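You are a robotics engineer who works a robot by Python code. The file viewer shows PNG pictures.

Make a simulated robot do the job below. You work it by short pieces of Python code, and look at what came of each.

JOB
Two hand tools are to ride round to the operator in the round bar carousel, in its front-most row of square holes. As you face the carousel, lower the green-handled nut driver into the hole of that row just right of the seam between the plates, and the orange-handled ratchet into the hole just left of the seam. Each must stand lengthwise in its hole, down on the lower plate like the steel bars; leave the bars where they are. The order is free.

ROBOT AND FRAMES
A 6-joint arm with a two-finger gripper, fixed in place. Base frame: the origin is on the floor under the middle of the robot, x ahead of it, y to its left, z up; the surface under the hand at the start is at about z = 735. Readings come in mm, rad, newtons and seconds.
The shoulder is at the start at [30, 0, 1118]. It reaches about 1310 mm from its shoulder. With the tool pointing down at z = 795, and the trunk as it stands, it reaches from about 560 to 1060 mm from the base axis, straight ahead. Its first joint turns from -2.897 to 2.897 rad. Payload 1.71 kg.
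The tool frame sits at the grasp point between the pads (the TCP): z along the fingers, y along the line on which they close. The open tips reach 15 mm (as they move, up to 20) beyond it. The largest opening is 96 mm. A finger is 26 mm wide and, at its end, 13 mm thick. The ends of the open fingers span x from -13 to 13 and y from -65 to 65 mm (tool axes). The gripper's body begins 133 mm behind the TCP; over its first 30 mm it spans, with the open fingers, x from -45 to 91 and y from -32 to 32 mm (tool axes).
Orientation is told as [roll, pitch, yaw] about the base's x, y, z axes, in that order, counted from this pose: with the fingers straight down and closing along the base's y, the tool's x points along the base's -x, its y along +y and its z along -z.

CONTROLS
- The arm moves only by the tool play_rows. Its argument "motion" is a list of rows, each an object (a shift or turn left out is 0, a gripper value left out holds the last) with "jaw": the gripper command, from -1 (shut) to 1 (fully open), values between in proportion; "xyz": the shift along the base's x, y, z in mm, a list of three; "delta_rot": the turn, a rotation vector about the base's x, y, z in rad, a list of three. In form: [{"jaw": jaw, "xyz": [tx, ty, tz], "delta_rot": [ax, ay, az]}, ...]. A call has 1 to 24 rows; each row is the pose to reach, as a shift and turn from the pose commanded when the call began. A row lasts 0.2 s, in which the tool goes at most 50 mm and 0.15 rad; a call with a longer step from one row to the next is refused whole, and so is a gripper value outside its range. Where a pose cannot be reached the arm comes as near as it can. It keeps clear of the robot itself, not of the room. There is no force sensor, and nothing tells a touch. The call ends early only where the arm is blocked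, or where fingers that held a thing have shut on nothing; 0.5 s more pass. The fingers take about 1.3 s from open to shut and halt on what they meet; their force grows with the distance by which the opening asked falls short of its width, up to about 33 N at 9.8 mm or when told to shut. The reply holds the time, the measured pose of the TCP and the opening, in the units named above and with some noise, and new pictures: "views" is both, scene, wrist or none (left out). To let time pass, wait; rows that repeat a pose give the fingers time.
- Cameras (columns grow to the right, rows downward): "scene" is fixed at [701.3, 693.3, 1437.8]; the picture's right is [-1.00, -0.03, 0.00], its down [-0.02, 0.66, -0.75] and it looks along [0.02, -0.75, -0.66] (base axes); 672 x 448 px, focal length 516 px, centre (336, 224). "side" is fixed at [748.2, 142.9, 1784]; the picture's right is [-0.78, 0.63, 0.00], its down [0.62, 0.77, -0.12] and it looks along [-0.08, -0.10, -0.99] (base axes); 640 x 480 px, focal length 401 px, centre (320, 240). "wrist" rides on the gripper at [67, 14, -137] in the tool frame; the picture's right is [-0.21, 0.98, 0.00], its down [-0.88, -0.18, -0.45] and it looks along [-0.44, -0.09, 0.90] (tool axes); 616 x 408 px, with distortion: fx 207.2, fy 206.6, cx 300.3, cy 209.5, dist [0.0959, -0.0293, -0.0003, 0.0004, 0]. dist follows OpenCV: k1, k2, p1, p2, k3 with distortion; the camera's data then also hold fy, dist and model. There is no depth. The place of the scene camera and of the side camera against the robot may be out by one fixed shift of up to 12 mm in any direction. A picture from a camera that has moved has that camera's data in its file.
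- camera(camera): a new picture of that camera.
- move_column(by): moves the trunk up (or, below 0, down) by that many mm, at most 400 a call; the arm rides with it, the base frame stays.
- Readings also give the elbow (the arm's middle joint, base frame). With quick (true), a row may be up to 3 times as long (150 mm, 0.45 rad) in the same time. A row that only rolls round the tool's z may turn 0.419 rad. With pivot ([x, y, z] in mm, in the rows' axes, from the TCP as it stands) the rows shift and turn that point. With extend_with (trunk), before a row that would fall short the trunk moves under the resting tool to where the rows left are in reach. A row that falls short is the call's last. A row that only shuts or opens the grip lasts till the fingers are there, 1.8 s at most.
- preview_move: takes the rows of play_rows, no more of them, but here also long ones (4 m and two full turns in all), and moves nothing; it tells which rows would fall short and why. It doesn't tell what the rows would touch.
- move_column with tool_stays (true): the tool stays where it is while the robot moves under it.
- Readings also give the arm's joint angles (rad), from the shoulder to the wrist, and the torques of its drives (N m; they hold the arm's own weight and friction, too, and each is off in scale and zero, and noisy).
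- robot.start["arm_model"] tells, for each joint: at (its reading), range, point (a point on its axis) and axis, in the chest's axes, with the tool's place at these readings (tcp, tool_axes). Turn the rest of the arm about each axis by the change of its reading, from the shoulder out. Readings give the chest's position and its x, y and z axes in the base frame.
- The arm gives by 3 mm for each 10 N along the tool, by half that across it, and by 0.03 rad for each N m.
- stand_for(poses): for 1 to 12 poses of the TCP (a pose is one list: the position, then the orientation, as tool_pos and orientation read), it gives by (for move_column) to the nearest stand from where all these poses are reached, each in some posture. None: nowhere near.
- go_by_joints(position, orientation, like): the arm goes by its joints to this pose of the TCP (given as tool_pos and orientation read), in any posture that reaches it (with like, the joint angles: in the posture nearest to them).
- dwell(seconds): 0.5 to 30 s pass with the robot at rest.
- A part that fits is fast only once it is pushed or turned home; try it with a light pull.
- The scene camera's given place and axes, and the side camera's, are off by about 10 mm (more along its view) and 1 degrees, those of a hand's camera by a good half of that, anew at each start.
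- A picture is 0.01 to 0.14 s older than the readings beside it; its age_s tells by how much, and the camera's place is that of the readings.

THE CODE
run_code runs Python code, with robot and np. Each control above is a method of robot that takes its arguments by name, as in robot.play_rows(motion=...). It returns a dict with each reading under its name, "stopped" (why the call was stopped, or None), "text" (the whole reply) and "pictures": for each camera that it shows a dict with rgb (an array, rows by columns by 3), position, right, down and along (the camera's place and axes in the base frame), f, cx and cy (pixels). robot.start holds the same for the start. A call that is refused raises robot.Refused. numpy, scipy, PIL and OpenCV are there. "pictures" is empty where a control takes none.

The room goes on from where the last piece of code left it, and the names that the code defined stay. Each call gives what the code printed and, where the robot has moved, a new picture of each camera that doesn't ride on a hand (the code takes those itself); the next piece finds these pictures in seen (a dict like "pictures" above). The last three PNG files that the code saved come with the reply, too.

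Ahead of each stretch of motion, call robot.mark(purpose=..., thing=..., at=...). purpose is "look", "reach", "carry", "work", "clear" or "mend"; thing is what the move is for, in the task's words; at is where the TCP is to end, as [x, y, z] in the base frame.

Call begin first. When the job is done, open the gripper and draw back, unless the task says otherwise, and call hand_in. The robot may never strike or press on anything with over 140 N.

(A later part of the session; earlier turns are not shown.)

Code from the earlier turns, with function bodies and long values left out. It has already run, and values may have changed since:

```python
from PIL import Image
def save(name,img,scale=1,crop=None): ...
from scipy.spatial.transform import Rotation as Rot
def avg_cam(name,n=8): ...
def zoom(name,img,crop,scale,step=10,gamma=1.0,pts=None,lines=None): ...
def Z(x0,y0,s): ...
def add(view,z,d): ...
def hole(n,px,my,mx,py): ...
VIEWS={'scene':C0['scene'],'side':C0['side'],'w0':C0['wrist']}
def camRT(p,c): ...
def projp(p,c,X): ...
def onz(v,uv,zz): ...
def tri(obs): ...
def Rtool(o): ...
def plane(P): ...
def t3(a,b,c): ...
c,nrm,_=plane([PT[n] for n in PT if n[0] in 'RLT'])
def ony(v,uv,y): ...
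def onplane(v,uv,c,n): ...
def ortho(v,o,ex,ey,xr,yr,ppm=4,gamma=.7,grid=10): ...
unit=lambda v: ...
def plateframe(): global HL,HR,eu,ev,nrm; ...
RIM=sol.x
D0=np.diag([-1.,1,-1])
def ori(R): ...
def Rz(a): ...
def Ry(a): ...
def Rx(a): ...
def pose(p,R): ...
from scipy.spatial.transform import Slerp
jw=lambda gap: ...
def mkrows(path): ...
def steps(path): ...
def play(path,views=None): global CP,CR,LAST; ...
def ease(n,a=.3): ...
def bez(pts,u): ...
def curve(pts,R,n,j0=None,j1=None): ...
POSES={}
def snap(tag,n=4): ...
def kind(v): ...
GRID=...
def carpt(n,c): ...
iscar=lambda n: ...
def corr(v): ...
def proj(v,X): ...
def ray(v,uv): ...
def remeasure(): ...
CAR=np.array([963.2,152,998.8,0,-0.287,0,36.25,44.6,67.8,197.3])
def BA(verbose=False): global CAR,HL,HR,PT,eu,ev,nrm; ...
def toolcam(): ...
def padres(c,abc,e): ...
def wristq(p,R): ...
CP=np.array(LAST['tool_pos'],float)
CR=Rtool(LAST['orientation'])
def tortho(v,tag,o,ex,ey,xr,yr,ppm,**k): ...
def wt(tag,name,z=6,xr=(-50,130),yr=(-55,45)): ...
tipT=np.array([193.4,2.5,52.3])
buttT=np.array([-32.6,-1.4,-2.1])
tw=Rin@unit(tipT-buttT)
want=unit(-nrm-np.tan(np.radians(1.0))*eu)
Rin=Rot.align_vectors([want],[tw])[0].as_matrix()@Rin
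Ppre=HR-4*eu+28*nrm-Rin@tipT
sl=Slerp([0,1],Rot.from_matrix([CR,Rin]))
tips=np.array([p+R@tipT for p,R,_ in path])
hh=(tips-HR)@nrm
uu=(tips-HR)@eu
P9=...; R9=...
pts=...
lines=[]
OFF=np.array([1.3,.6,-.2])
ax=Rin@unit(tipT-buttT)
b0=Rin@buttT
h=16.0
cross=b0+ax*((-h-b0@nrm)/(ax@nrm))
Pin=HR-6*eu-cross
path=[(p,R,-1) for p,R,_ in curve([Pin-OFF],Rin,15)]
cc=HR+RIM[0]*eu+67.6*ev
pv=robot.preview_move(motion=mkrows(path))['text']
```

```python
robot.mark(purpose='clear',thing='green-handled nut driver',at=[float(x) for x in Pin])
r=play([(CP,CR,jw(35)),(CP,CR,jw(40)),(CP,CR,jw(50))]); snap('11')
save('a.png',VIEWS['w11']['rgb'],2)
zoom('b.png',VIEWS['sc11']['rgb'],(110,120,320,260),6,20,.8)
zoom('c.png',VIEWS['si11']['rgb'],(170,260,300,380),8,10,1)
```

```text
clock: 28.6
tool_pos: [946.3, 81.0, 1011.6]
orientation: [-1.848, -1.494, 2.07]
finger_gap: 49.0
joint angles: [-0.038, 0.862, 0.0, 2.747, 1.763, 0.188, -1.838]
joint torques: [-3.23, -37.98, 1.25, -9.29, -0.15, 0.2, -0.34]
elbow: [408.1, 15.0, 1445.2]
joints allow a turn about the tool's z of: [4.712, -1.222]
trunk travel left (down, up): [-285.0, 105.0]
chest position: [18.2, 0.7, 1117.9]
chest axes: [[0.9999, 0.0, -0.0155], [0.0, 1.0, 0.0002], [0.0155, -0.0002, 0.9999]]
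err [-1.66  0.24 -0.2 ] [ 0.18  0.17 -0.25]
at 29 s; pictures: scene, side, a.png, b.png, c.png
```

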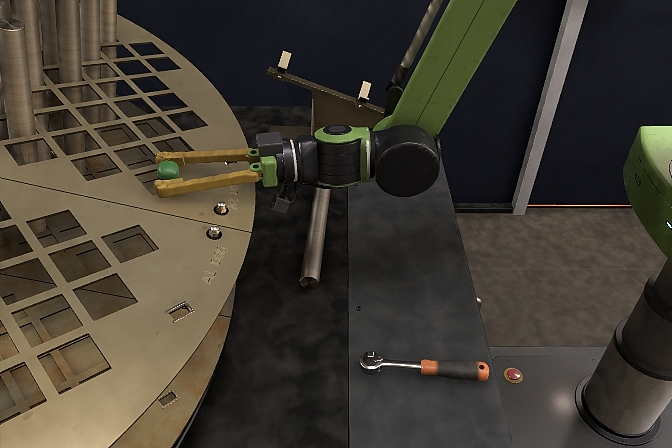

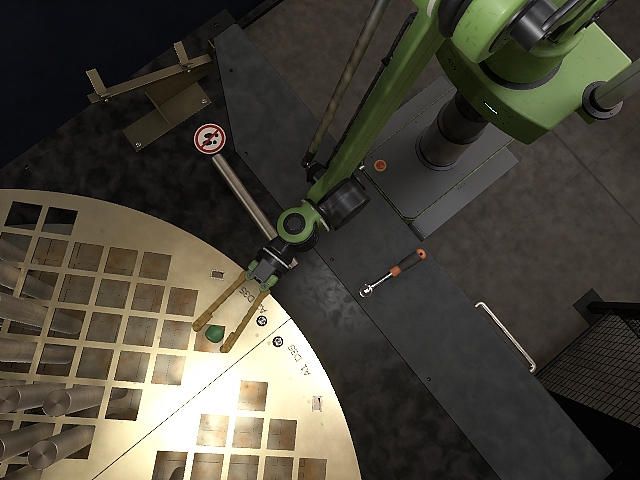

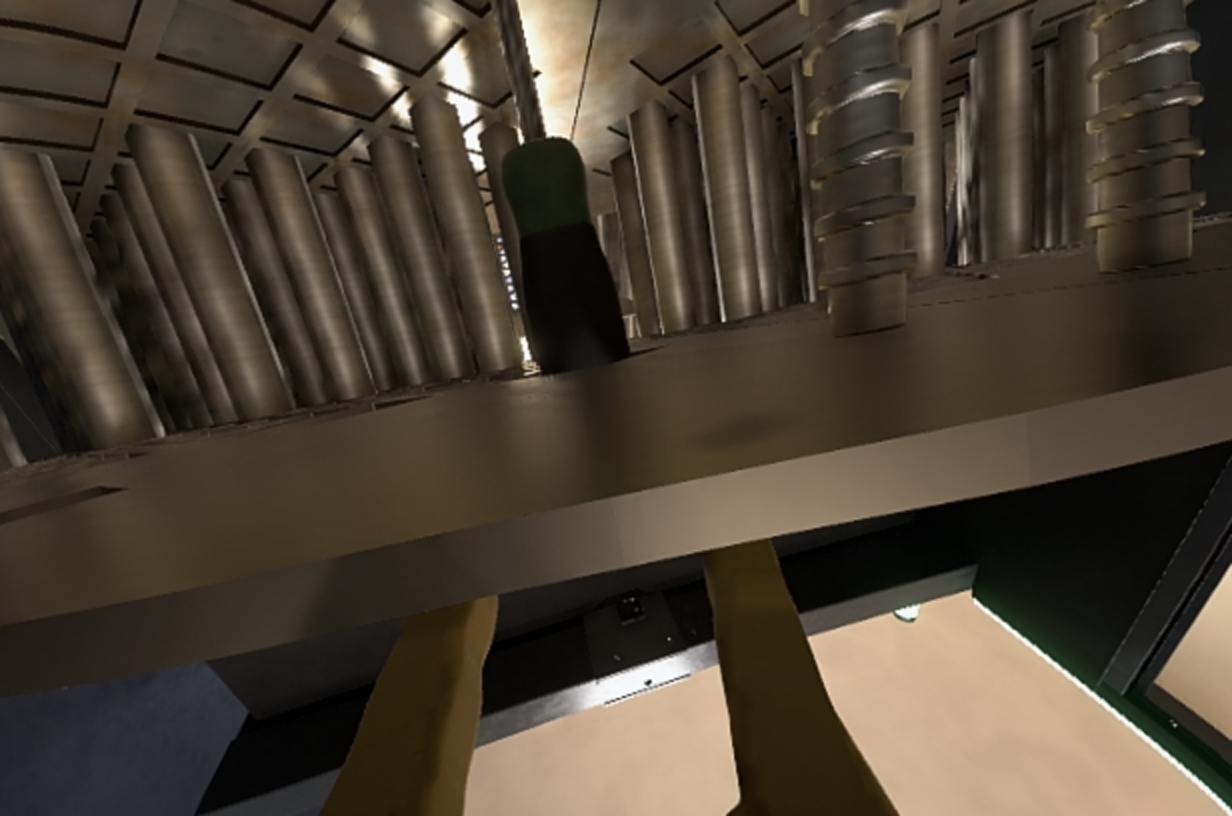

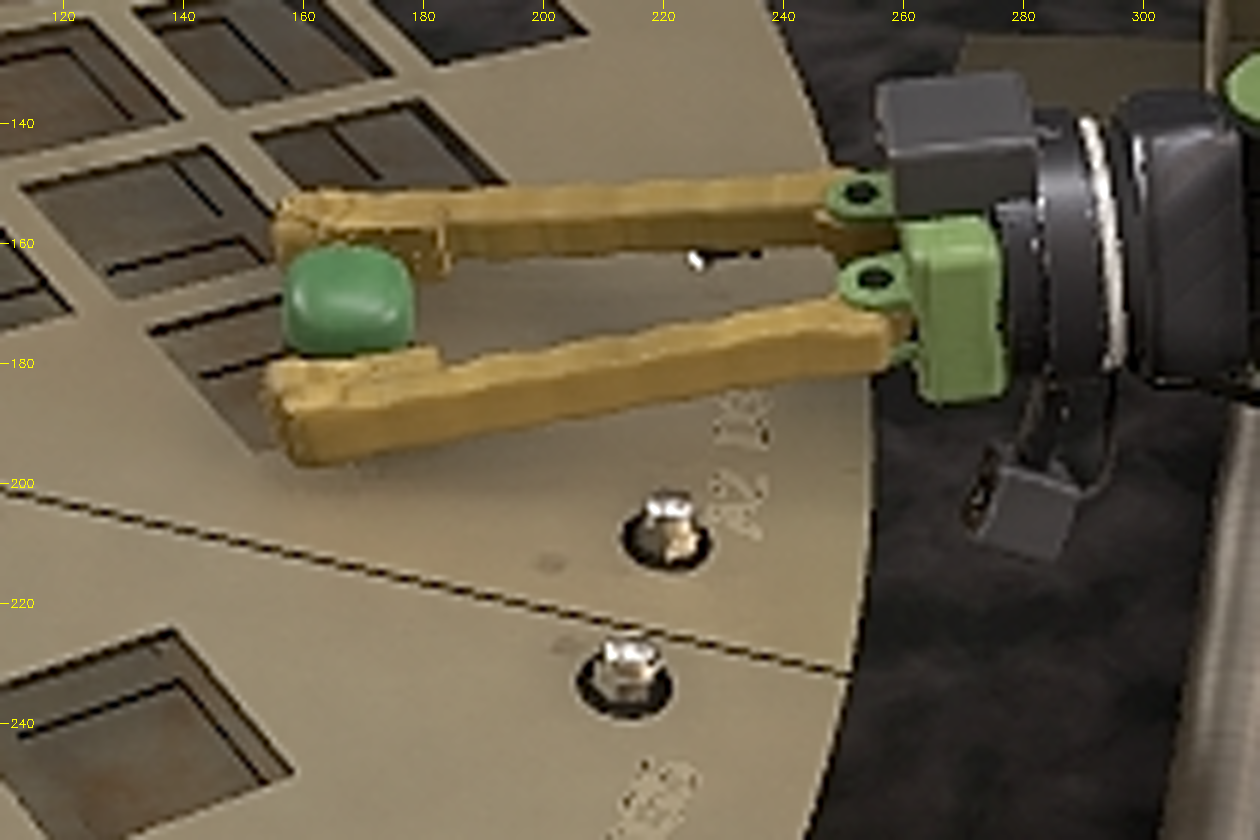

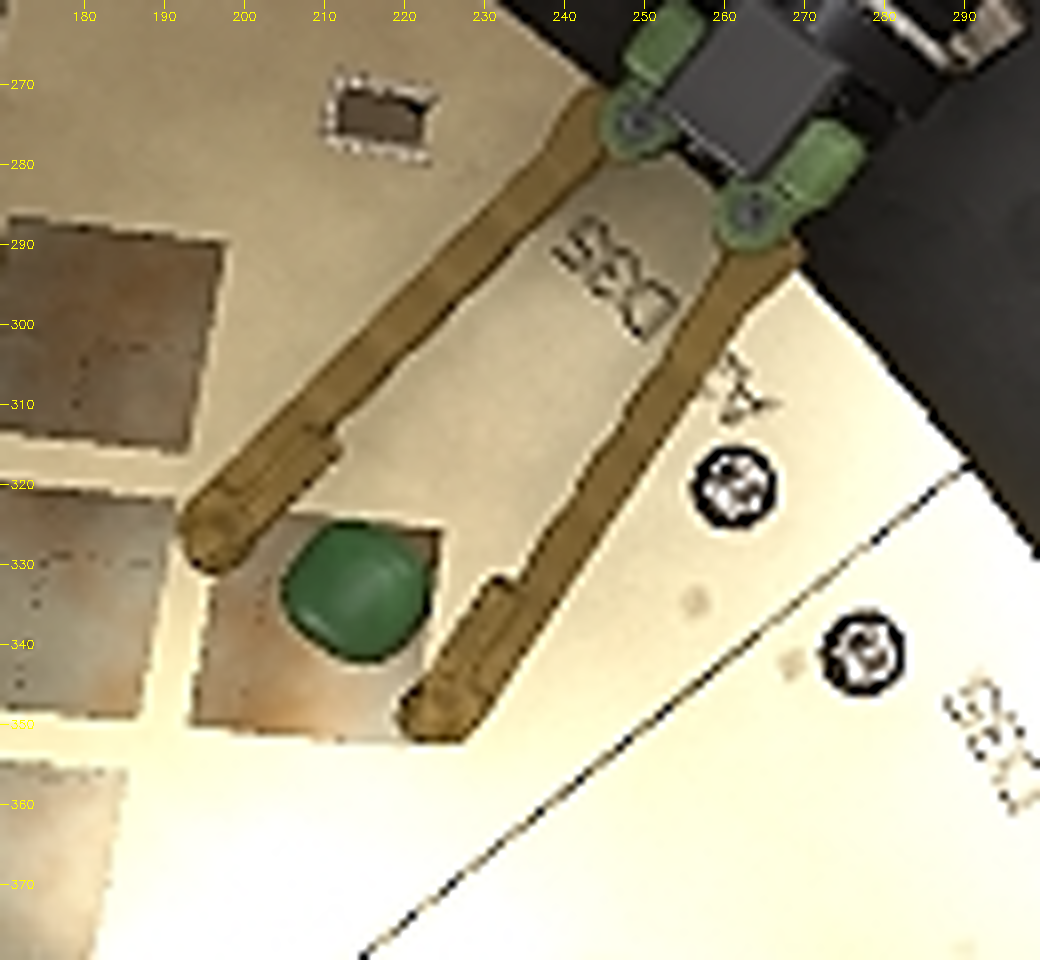

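```python
pl=lambda X,o=None:np.array([(X-(HR if o is None else o))@e for e in (eu,ev,nrm)])
for t,a,b in [('10',(331,232),(340,602)),('11',(347,277),(356,591))]:
    X,rr=tri([('sc'+t,np.array(Z(110,120,6)(*a))),('si'+t,np.array(Z(170,260,8)(*b)))]); print(t,pl(X),rr)
for t,a,b,c,d in [('10',(857,194),(636,127),(871,281),(756,217)),('11',(860,191),(637,123),(875,278),(756,214))]:
    P,R,_=POSES[t]
    for p,q in [(a,b),(c,d)]:
        X,rr=tri([('sc'+t,np.array(Z(110,120,6)(*p))),('si'+t,np.array(Z(170,260,8)(*q)))]); print('pin',t,(X-P)@R,rr)
for p,q in [((889,95),(590,253)),((912,178),(727,359))]:
    X,rr=tri([('sc9',np.array(Z(150,0,7)(*p))),('si9',np.array(Z(170,210,7)(*q)))]); print('pin 9',(X-P9)@R9,rr)
dirv=unit(Rin[:,2]-nrm*(Rin[:,2]@nrm)); lat=np.cross(nrm,dirv)
ims=[ortho('w10',HR-8.5*eu,-nrm,lat,(-20,130),(-30,30),8,gamma=.5),ortho('w11',HR-13*eu,-nrm,lat,(-20,130),(-30,30),8,gamma=.5)]
Image.fromarray(np.vstack(ims)).save('a.png')
for t,pts in [('10',[(610,507),(623,580)]),('11',[(611,496),(624,567)])]:
    o,d1=ray('w'+t,Z(0,0,2)(*pts[0])); o,d2=ray('w'+t,Z(0,0,2)(*pts[1]))
    from scipy.optimize import brentq
    for d in (d1,d2):
        k=brentq(lambda k:np.hypot((o+k*d-cc)@eu,(o+k*d-cc)@ev)-RIM[2],0,100); print(t,pl(o),pl(o+k*d))
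```

```text
10 [-5.85  2.04 43.14] [array([0., 0.]), array([-0.,  0.])]
11 [-10.34   1.3   30.61] [array([0.1, 0. ]), array([-0.,  0.])]
pin 10 [ -11.76  -17.65 -123.85] [array([-0.1,  0. ]), array([ 0.1, -0.1])]
pin 10 [ -11.93   17.88 -124.32] [array([ 0.3, -0. ]), array([-0.1,  0.1])]
pin 11 [ -10.91  -17.42 -122.68] [array([-0.1,  0. ]), array([ 0.1, -0.1])]
pin 11 [ -10.85   18.08 -123.17] [array([ 0.1, -0. ]), array([-0.,  0.])]
pin 9 [  -9.84  -16.27 -123.93] [array([-0.6,  0. ]), array([ 0.4, -0.4])]
pin 9 [ -10.03   18.47 -123.88] [array([-0.2,  0. ]), array([ 0.1, -0.1])]
10 [-160.26  -18.65  -13.63] [-142.53  -16.57   -6.17]
10 [-160.26  -18.65  -13.63] [-142.52  -16.68   -2.53]
11 [-160.73  -17.86  -12.34] [-142.66  -15.6    -5.21]
11 [-160.73  -17.86  -12.34] [-142.65  -15.7    -1.62]
at 29 s; pictures: a.png
```

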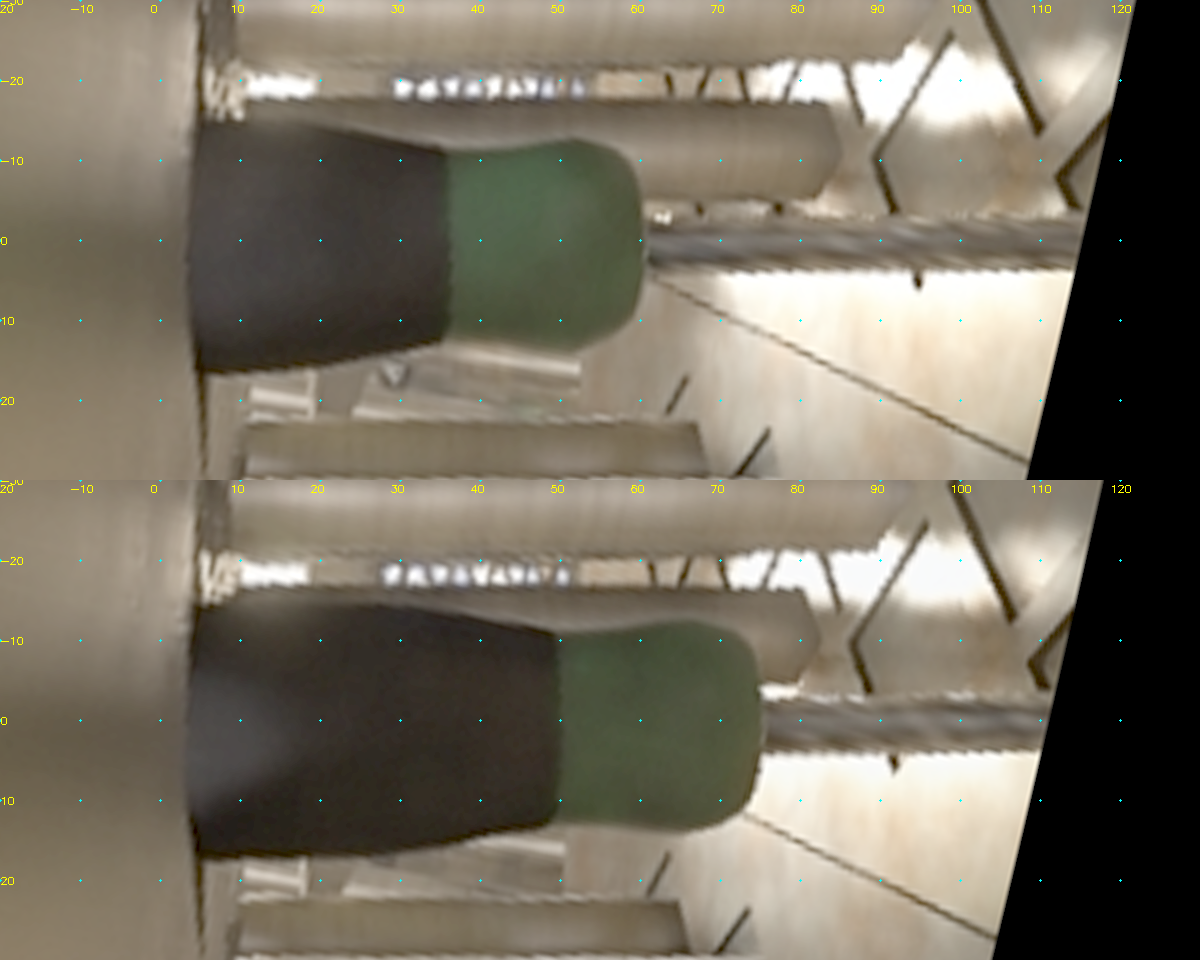

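```python
zoom('a.png',VIEWS['w2']['rgb'],(320,0,415,85),11,10,.7)
ims=[ortho(v,[0,0,753],[1,0,0],[0,-1,0],(610,680),(-245,-192),8) for v in ['w1','w2','w5','w6']]
Image.fromarray(np.vstack([np.hstack(ims[:2]),np.hstack(ims[2:])])).save('b.png')
ims=[ortho(v,[0,201.5,0],[1,0,0],[0,0,-1],(610,680),(-800,-720),6,gamma=.6) for v in ['w6','w0']]+[ortho('scene',[0,235.5,0],[1,0,0],[0,0,-1],(610,680),(-800,-720),6,gamma=.6)]
Image.fromarray(np.hstack(ims)).save('c.png')
```

```text
at 29 s; pictures: a.png, b.png, c.png
```

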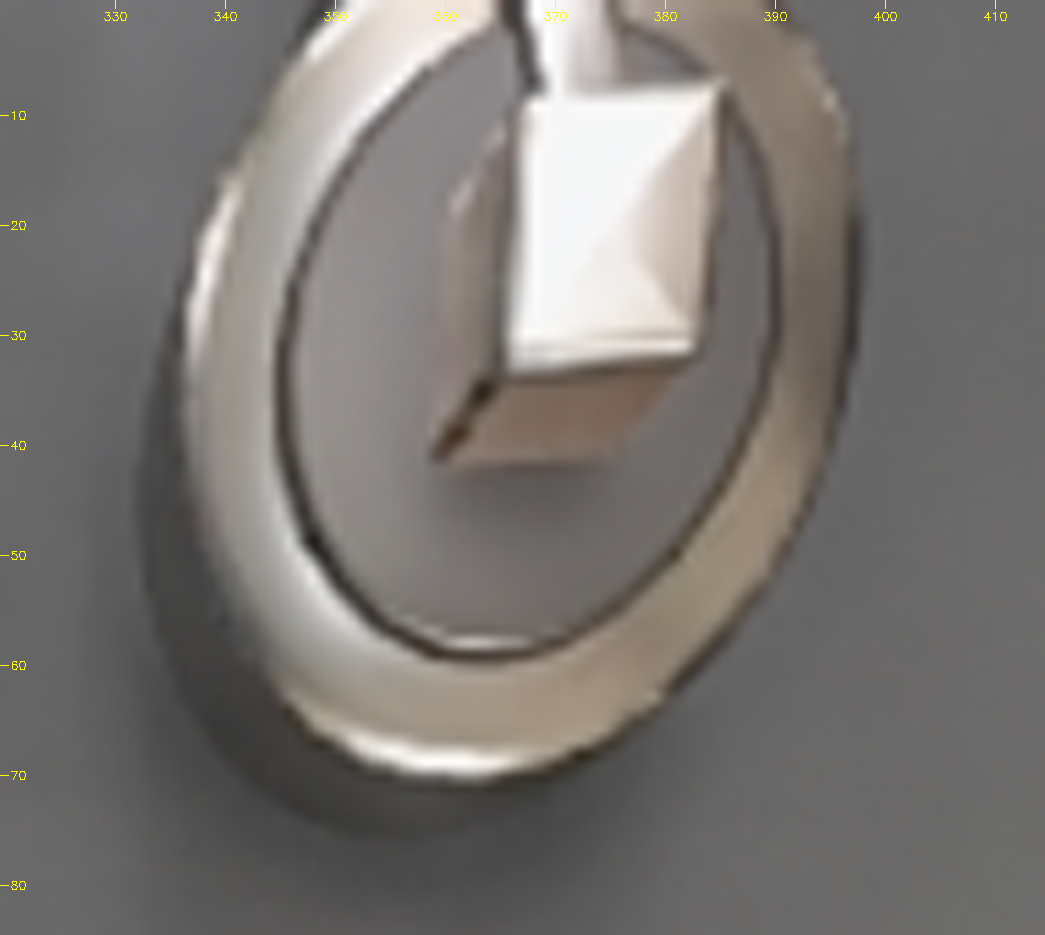

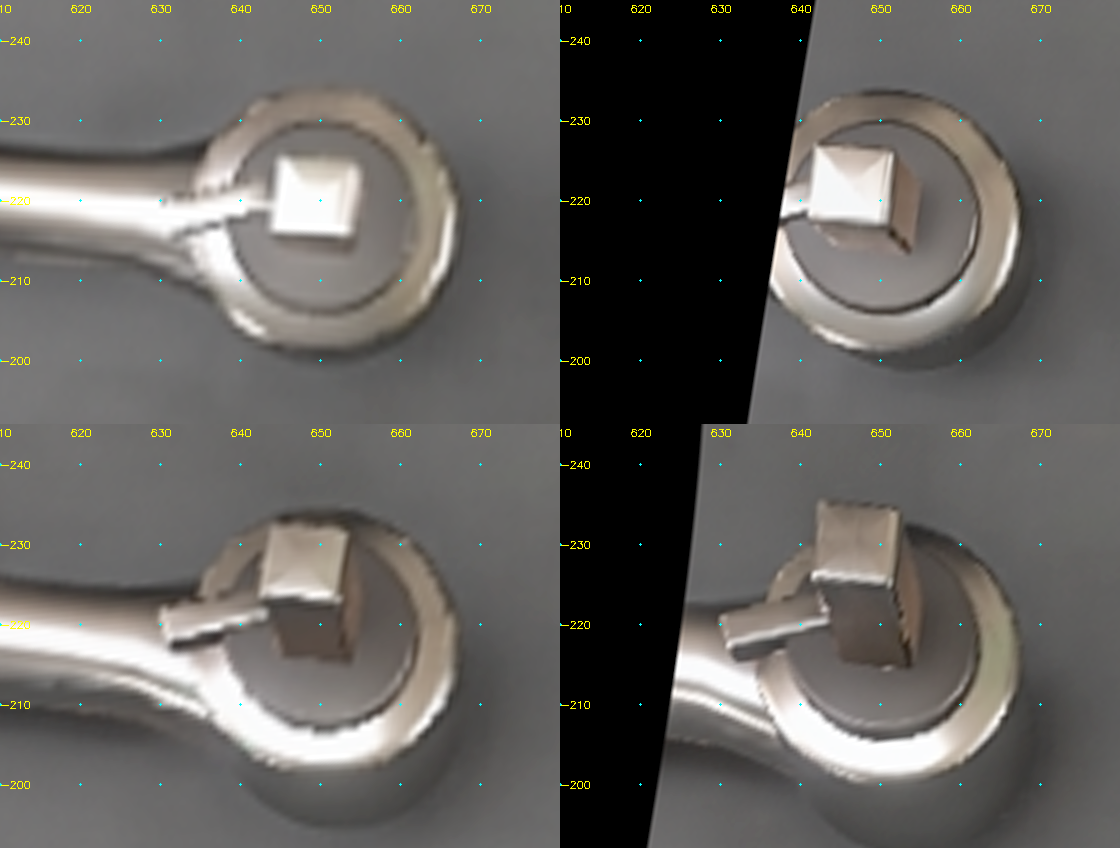

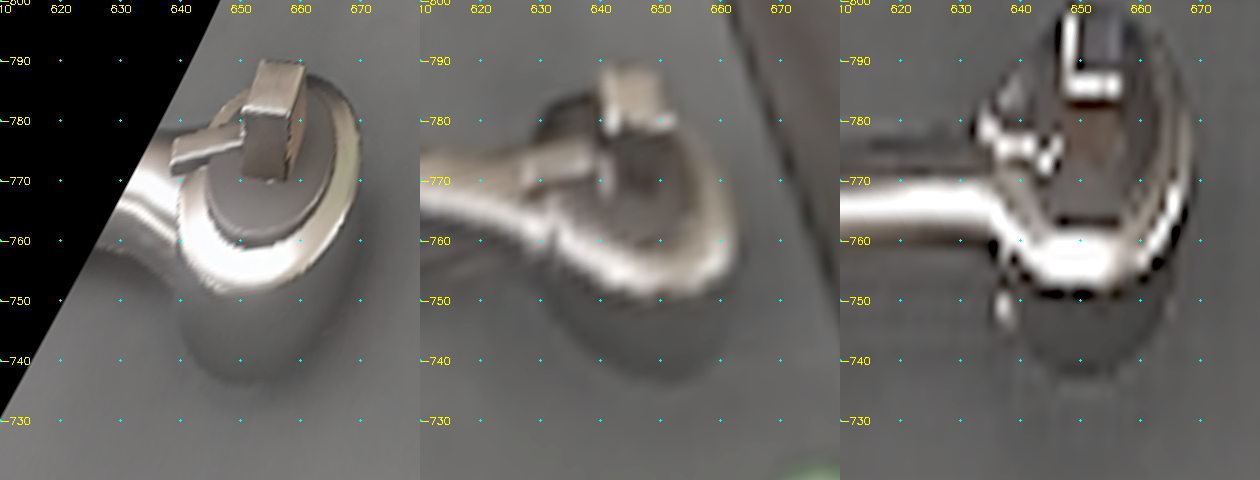

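```python
hc=np.array([650.3,218.0,744.6]); ob=np.array([465.5,236.8,750.3]); to=unit(ob-hc)
yaw=np.degrees(np.arctan2(-to[1],-to[0])); print(yaw)
Ro=Rz(yaw)@Ry(13)@D0
Po=hc+[0,0,1.9]-2.5*Ro[:,0]-9.6*Ro[:,2]; print(Po)
OFF=np.array([.8,.8,.8])
Pa=Po+[3,0,42]
zt=CR[:,2]
sl=Slerp([0,1],Rot.from_matrix([CR,Ro]))
c0=CP+5*nrm-2*zt
path=[(c0,CR,jw(52))]
for u in ease(21,.25):
    p=bez([c0,c0-120*zt+[0,0,22],(700,110,1010),Pa-OFF+[5,0,70],Pa-OFF],u)
    path.append((p,sl(min(1,np.sin(u*np.pi/2)*.6+.4*u)).as_matrix(),jw(52)))
nd=HR-11*eu+20*nrm
for p,R,_ in path: print(p,pl(p+19*R[:,2]+9*R[:,0]),(nd-p)@R,wristq(p,R))
pv=robot.preview_move(motion=mkrows(path))['text']; print([a.max() for a in steps(path)],pv)
```

```text
-5.808807362303111
[654.87 217.53 755.29]
[ 944.62   80.31 1016.55] [1.29 2.13 8.59] [1.06 0.72 4.09] [ 666.55 1010.7    96.89   11.16]
[ 941.79   79.67 1017.01] [-1.49  1.43  9.58] [1.48 0.74 7.  ] [ 663.52 1014.83   92.61   10.95]
[ 933.28   77.99 1018.25] [-9.91 -0.42 12.46] [ 2.12  0.64 15.77] [ 654.76 1027.1    79.07   10.68]
[ 919.04   75.89 1019.89] [-24.18  -2.8   16.94] [ 1.09 -0.14 30.33] [ 641.26 1047.09   57.24   11.51]
[ 899.12   74.42 1021.22] [-44.55  -4.64  22.42] [-4.77 -2.29 49.96] [ 624.76 1073.8    34.97   14.75]
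[ 873.76   74.92 1021.13] [-71.2   -4.61  27.94] [-19.61  -6.54  72.36] [ 607.76 1105.32   19.05   20.7 ]
[ 845.07   78.63 1018.32] [-102.36   -1.39   31.95] [-45.91 -12.96  91.85] [ 594.05 1136.88    9.47   28.49]
[ 817.42   85.42 1012.41] [-133.51    4.98   33.15] [-79.9  -20.46 101.97] [ 586.53 1162.22    4.15   36.59]
[ 791.35   94.9  1003.36] [-164.04   14.1    31.35] [-118.34  -28.58  100.94] [ 584.85 1180.42    1.04   44.65]
[767.18 106.62 991.23] [-193.52   25.52   26.47] [-157.85  -37.06   88.23] [ 588.31 1191.12   -0.71   52.49]
[745.18 120.09 976.18] [-221.59   38.77   18.54] [-195.19  -45.8    64.4 ] [ 596.08 1194.36   -1.53   60.01]
[725.54 134.78 958.46] [-247.93   53.29    7.7 ] [-227.61  -54.74   30.96] [ 607.24 1190.49   -1.68   67.1 ]
[708.39 150.09 938.44] [-272.26   68.5    -5.82] [-253.12  -63.83   -9.89] [ 620.86 1180.24   -1.32   73.69]
[693.81 165.4  916.59] [-294.38   83.75  -21.66] [-270.59  -72.97  -55.56] [ 636.04 1164.54   -0.59   79.73]
[681.81 180.03 893.48] [-314.08   98.36  -39.35] [-279.74  -81.91 -103.38] [ 651.93 1144.58    0.4    85.19]
[672.34 193.24 869.77] [-331.25  111.59  -58.3 ] [-281.11  -90.24 -150.81] [ 667.77 1121.68    1.53   90.04]
[665.31 204.2  846.39] [-345.71  122.58  -77.66] [-275.9   -97.34 -195.37] [ 682.78 1097.42    2.71   94.26]
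[661.05 211.3  827.04] [-356.04  129.72  -94.15] [-267.32 -101.93 -230.34] [ 694.65 1076.42    3.68   97.42]
[658.78 214.94 812.91] [-362.7   133.39 -106.44] [-258.81 -104.14 -254.69] [ 702.95 1060.68    4.38   99.57]
[657.67 216.37 803.51] [-366.72  134.85 -114.74] [-252.1  -104.8  -270.33] [ 708.28 1050.05    4.83  100.95]
[657.2  216.71 798.2 ] [-368.83  135.2  -119.47] [-247.92 -104.78 -278.97] [ 711.21 1043.99    5.07  101.71]
[657.07 216.73 796.49] [-369.49  135.23 -120.99] [-246.51 -104.69 -281.72] [ 712.14 1042.03    5.15  101.95]
[np.float64(30.483939764643072), np.float64(0.15263544822587102)] every row is in reach
at 29 s; pictures: scene, side
```

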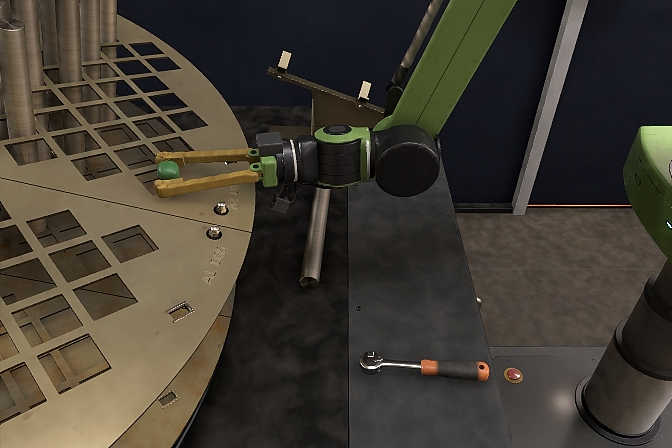

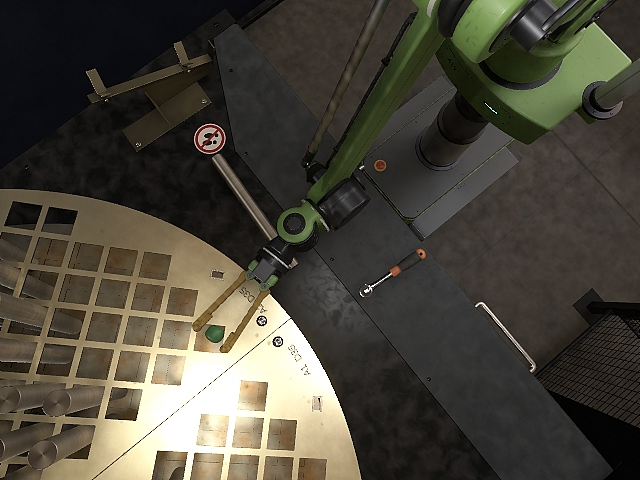

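```python
path=[(c0,CR,jw(50))]
for u in ease(23,.27):
    p=bez([c0,c0-120*zt+[0,0,22],(700,110,1010),Pa-OFF+[5,0,70],Pa-OFF],u)
    path.append((p,sl(min(1,np.sin(u*np.pi/2)*.55+.45*u)).as_matrix(),jw(50)))
pv=robot.preview_move(motion=mkrows(path))['text']; print([a.max() for a in steps(path)],pv)
if pv.startswith('every'):
    robot.mark(purpose='reach',thing='orange-handled ratchet',at=[float(x) for x in Po])
    r=play(path); snap('12')
    P12,R12,_=POSES['12']; print((VIEWS['w12']['position']-P12)@R12)
    save('a.png',VIEWS['w12']['rgb'],2)
    Image.fromarray(ortho('w12',[0,0,753],[1,0,0],[0,-1,0],(540,700),(-260,-180),8)).save('b.png')
    zoom('c.png',VIEWS['sc12']['rgb'],(40,120,280,330),5,20,.8)
```

```text
[np.float64(28.59244742839297), np.float64(0.13987502782255914)] every row is in reach
clock: 33.9
tool_pos: [657.9, 217.4, 796.8]
orientation: [0.001, 0.227, -0.097]
finger_gap: 49.7
joint angles: [-0.307, 0.838, 0.0, 2.62, 0.086, 1.763, 0.414]
joint torques: [-1.35, -40.15, 1.37, -10.93, 0.31, -0.14, -0.24]
elbow: [384.3, 108.7, 1452.5]
joints allow a turn about the tool's z of: [2.443, -3.316]
trunk travel left (down, up): [-285.0, 105.0]
chest position: [18.5, 0.9, 1117.9]
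chest axes: [[0.9999, 0.0, -0.0157], [0.0, 1.0, 0.0], [0.0157, 0.0, 0.9999]]
err [0.83 0.67 0.31] [0.06 0.   0.24]
[  67.17   15.24 -136.47]
at 34 s; pictures: scene, side, a.png, b.png, c.png
```

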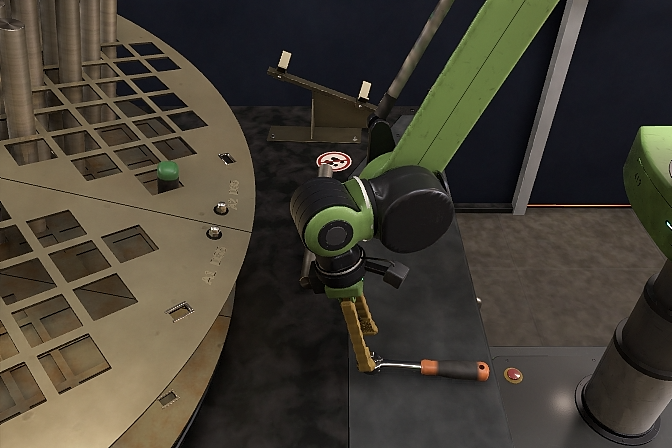

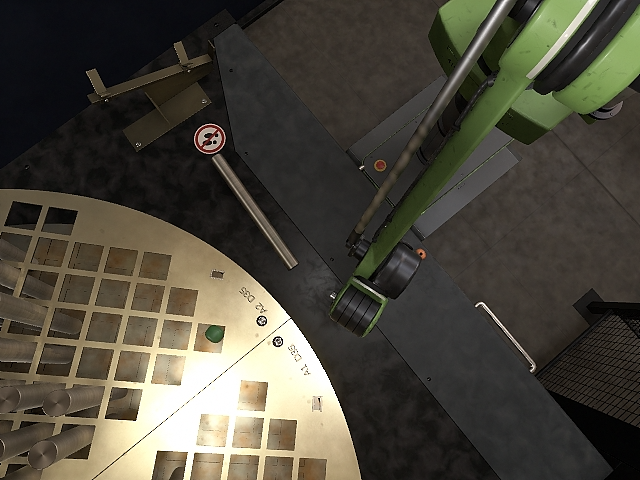

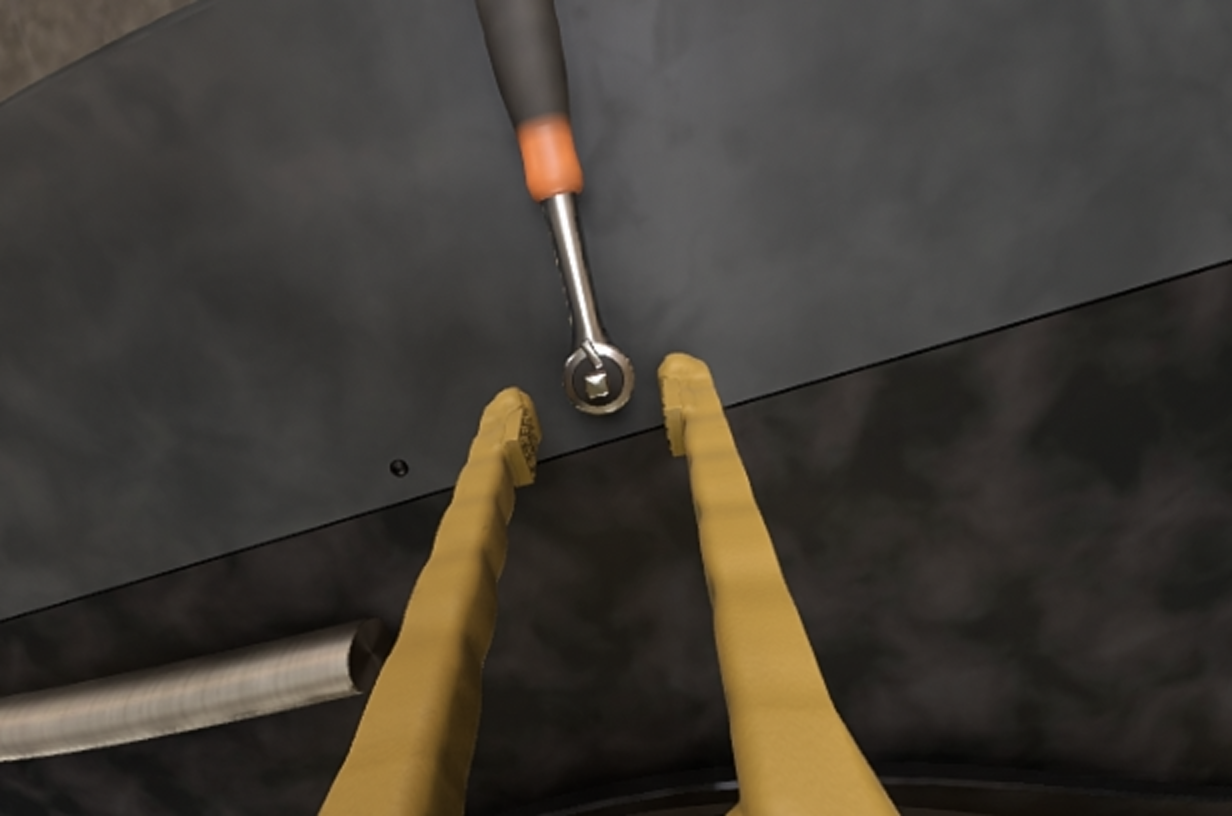

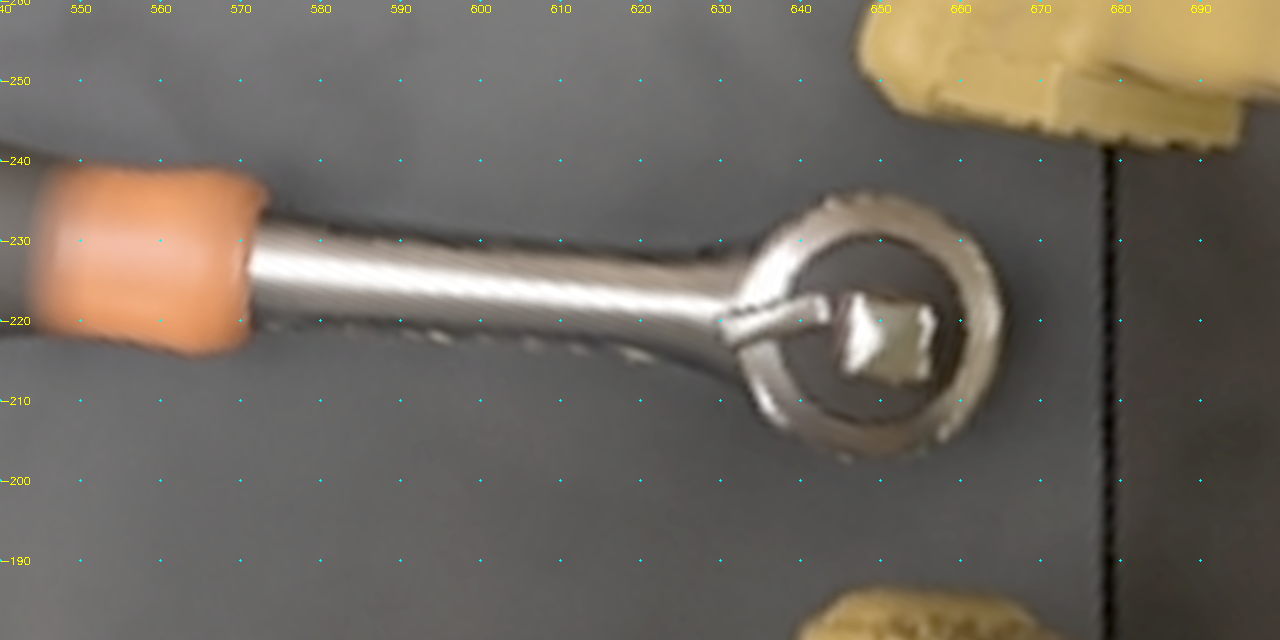

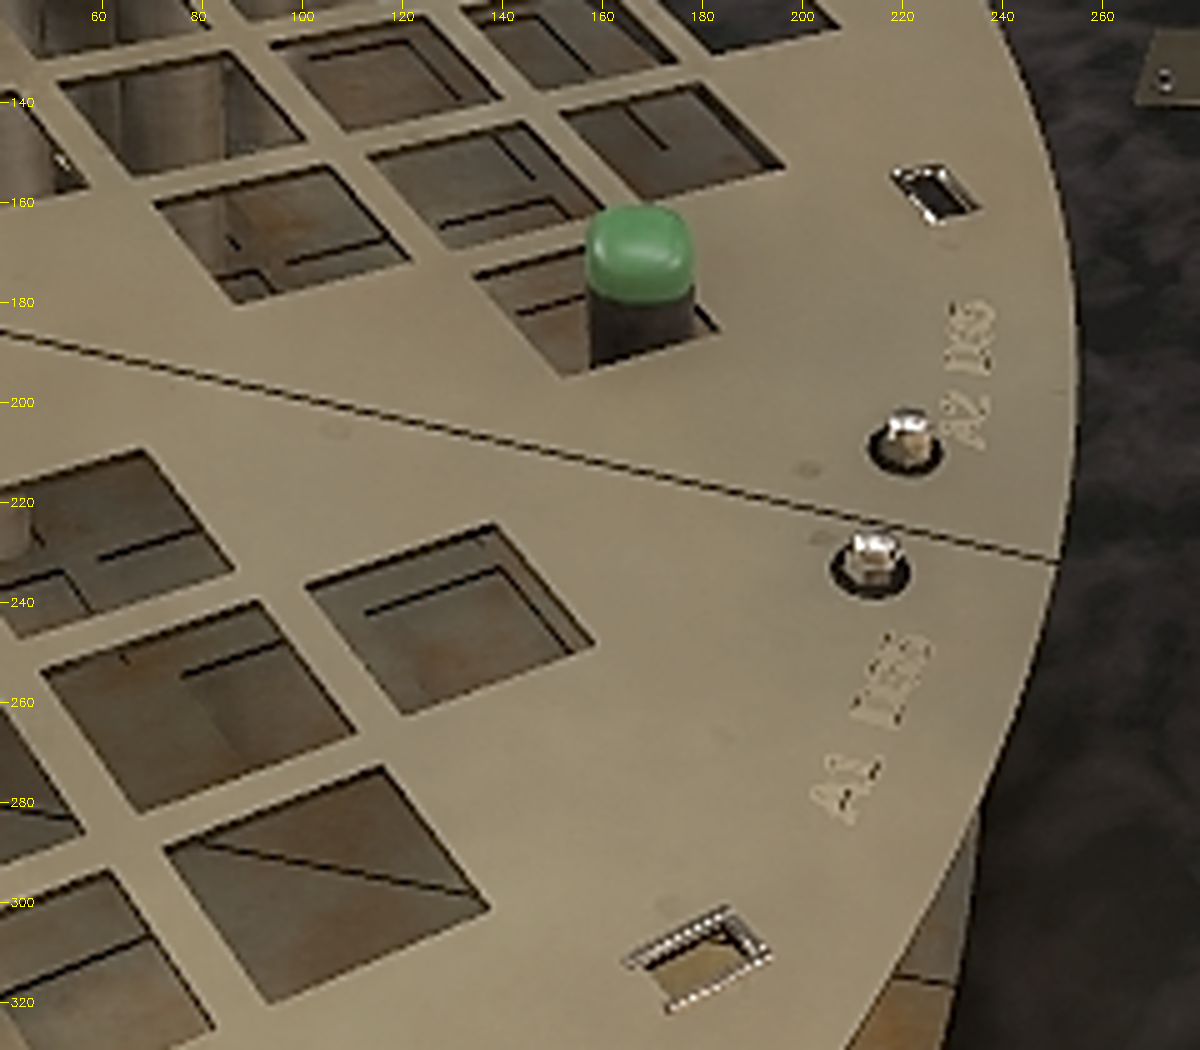

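```python
OFF=np.array([.7,.8,.5])
Po=np.array([654.2,217.6,756.0])
path=curve([Po-OFF],Ro,6)
robot.mark(purpose='reach',thing='orange-handled ratchet',at=[float(x) for x in Po])
r=play(path); snap('13'); wt('13','a.png',z=3)
P13,R13,_=POSES['13']; print((VIEWS['w13']['position']-P13)@R13)
zoom('b.png',VIEWS['sc13']['rgb'],(330,310,440,400),10,10,.7)
```

```text
clock: 35.5
tool_pos: [656.0, 217.5, 756.9]
orientation: [0.001, 0.226, -0.097]
finger_gap: 49.7
joint angles: [-0.307, 0.908, 0.0, 2.681, 0.086, 1.763, 0.414]
joint torques: [-0.85, -41.01, 0.88, -9.64, 0.27, 0.01, -0.29]
elbow: [405.0, 118.3, 1425.0]
joints allow a turn about the tool's z of: [2.443, -3.316]
trunk travel left (down, up): [-285.0, 105.0]
chest position: [18.7, 1.0, 1117.9]
chest axes: [[0.9999, 0.0, -0.0159], [0.0, 1.0, -0.0001], [0.0159, 0.0001, 0.9999]]
err [2.5 0.7 1.4] [ 0.05 -0.06  0.24]
[  65.93   12.75 -137.31]
at 35 s; pictures: scene, side, a.png, b.png
```

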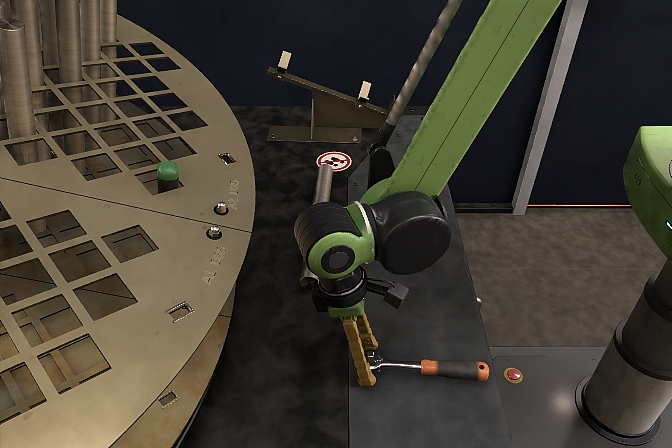

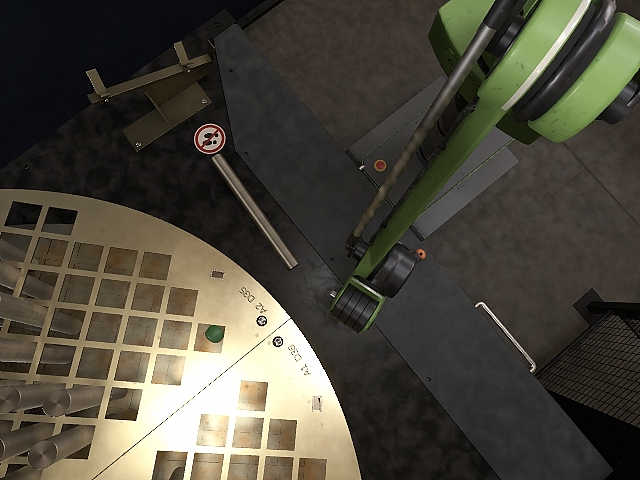

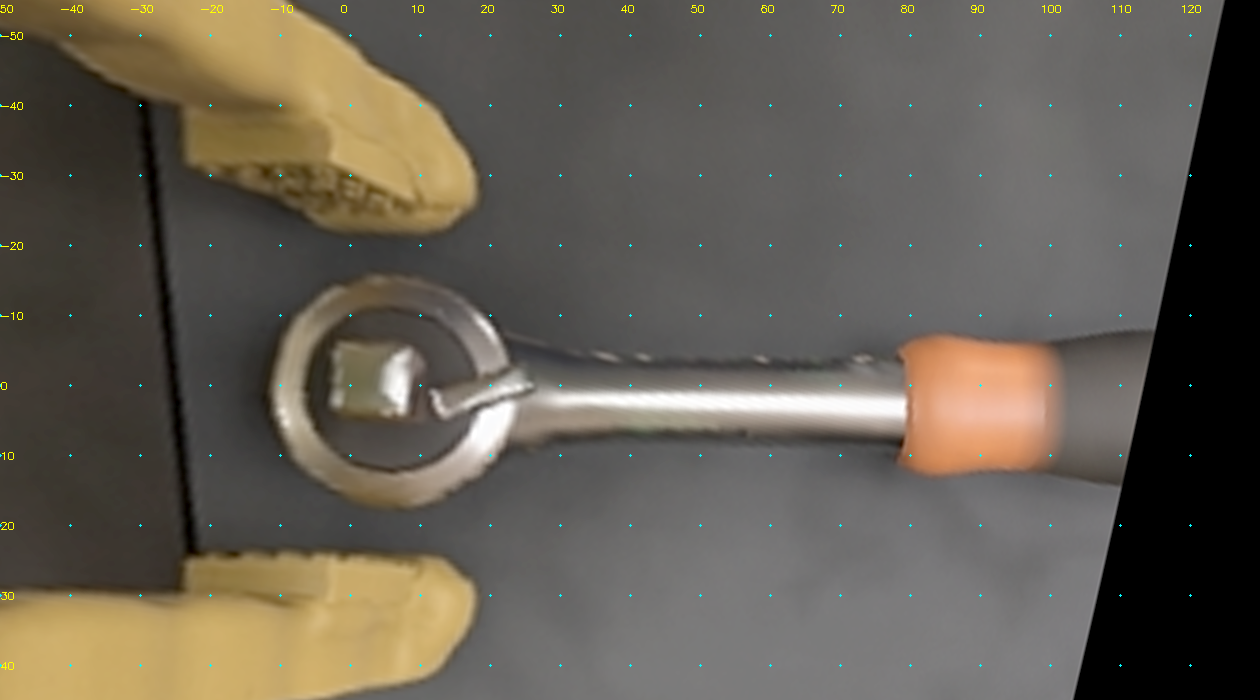

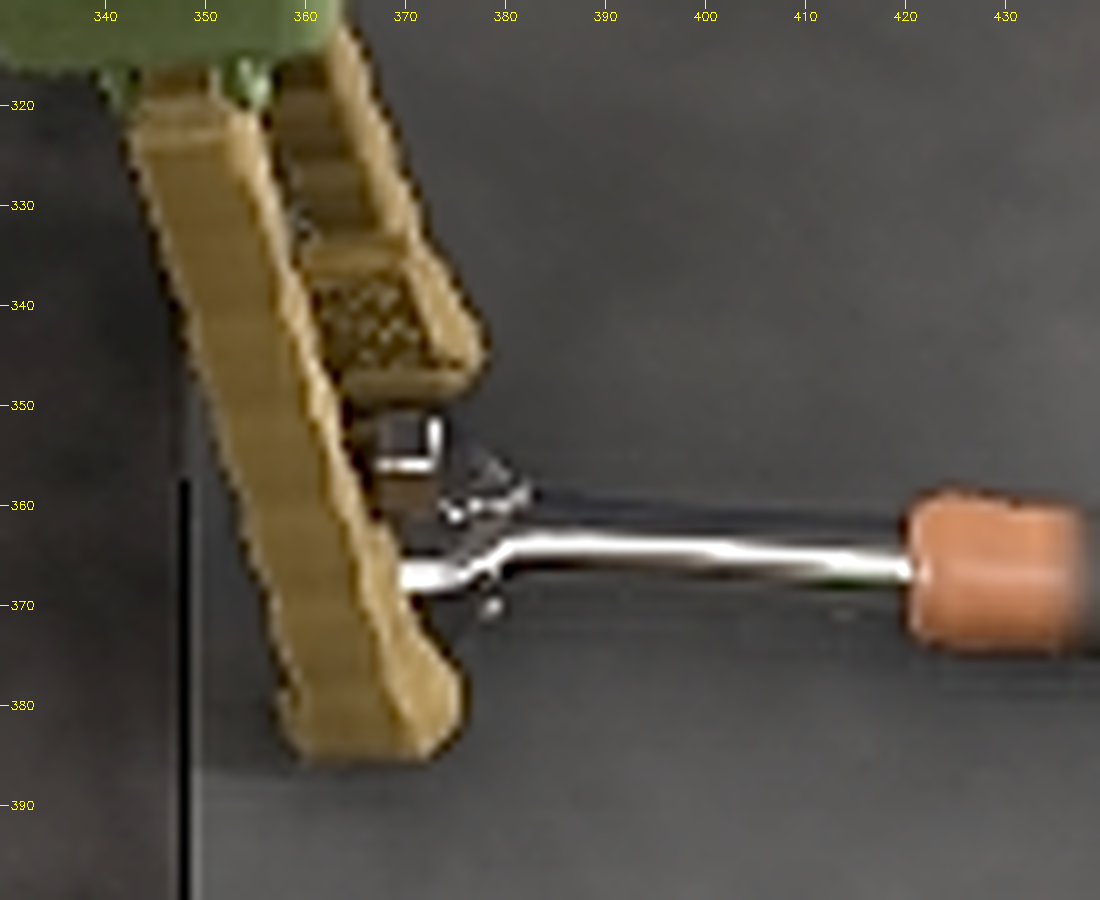

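```python
p=CP+np.array([-2.0,.3,-.4])
robot.mark(purpose='reach',thing='orange-handled ratchet',at=[float(x) for x in p+OFF])
r=play([(p,CR,jw(42)),(p,CR,-1)]); snap('14'); wt('14','a.png',z=3)
P14,R14,g14=POSES['14']; print((VIEWS['w14']['position']-P14)@R14)
if g14>29.5:
    robot.mark(purpose='carry',thing='orange-handled ratchet',at=[float(x) for x in HL+14*nrm-13*eu])
    path=curve([CP+[-1,0,20]],Ry(-3)@CR,4)
    r=play([(p,R,-1) for p,R,_ in path]); snap('15'); wt('15','b.png',z=3)
    P15,R15,_=POSES['15']
    obT=(ob-P14)@R14; hcT=(hc-P14)@R14; print(obT,hcT)
    zoom('c.png',VIEWS['sc15']['rgb'],(330,300,510,400),7,10,.7,pts=proj('sc15',[P15+R15@obT,P15+R15@hcT,ob]))
```

```text
clock: 36.7
tool_pos: [652.0, 218.3, 756.2]
orientation: [0.001, 0.231, -0.096]
finger_gap: 33.6
joint angles: [-0.311, 0.908, 0.0, 2.683, 0.087, 1.766, 0.414]
joint torques: [-0.6, -40.98, 0.95, -8.96, 0.27, 0.26, -0.25]
elbow: [405.6, 122.0, 1426.0]
joints allow a turn about the tool's z of: [2.443, -3.316]
trunk travel left (down, up): [-285.0, 105.0]
chest position: [18.6, 0.9, 1117.9]
chest axes: [[0.9999, 0.0, -0.0158], [0.0, 1.0, 0.0], [0.0158, 0.0, 0.9999]]
err [0.5 1.2 1.1] [0.08 0.23 0.3 ]
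[  65.32   13.53 -137.79]
clock: 37.9
tool_pos: [649.7, 217.9, 775.0]
orientation: [0.005, 0.177, -0.099]
finger_gap: 33.6
joint angles: [-0.316, 0.853, 0.0, 2.677, 0.073, 1.716, 0.422]
joint torques: [-0.91, -39.57, 1.04, -10.88, 0.35, 0.08, -0.24]
elbow: [388.2, 117.3, 1447.5]
joints allow a turn about the tool's z of: [2.443, -3.316]
trunk travel left (down, up): [-285.0, 105.0]
chest position: [18.5, 0.9, 1117.9]
chest axes: [[0.9999, 0.0, -0.0157], [0.0, 1.0, 0.0], [0.0157, 0.0, 0.9999]]
err [-0.8  0.8 -0.1] [-0.01  0.13  0.08]
[181.09   0.49  48.65] [-1.04 -0.47 11.67]
at 38 s; pictures: scene, side, a.png, b.png, c.png
```

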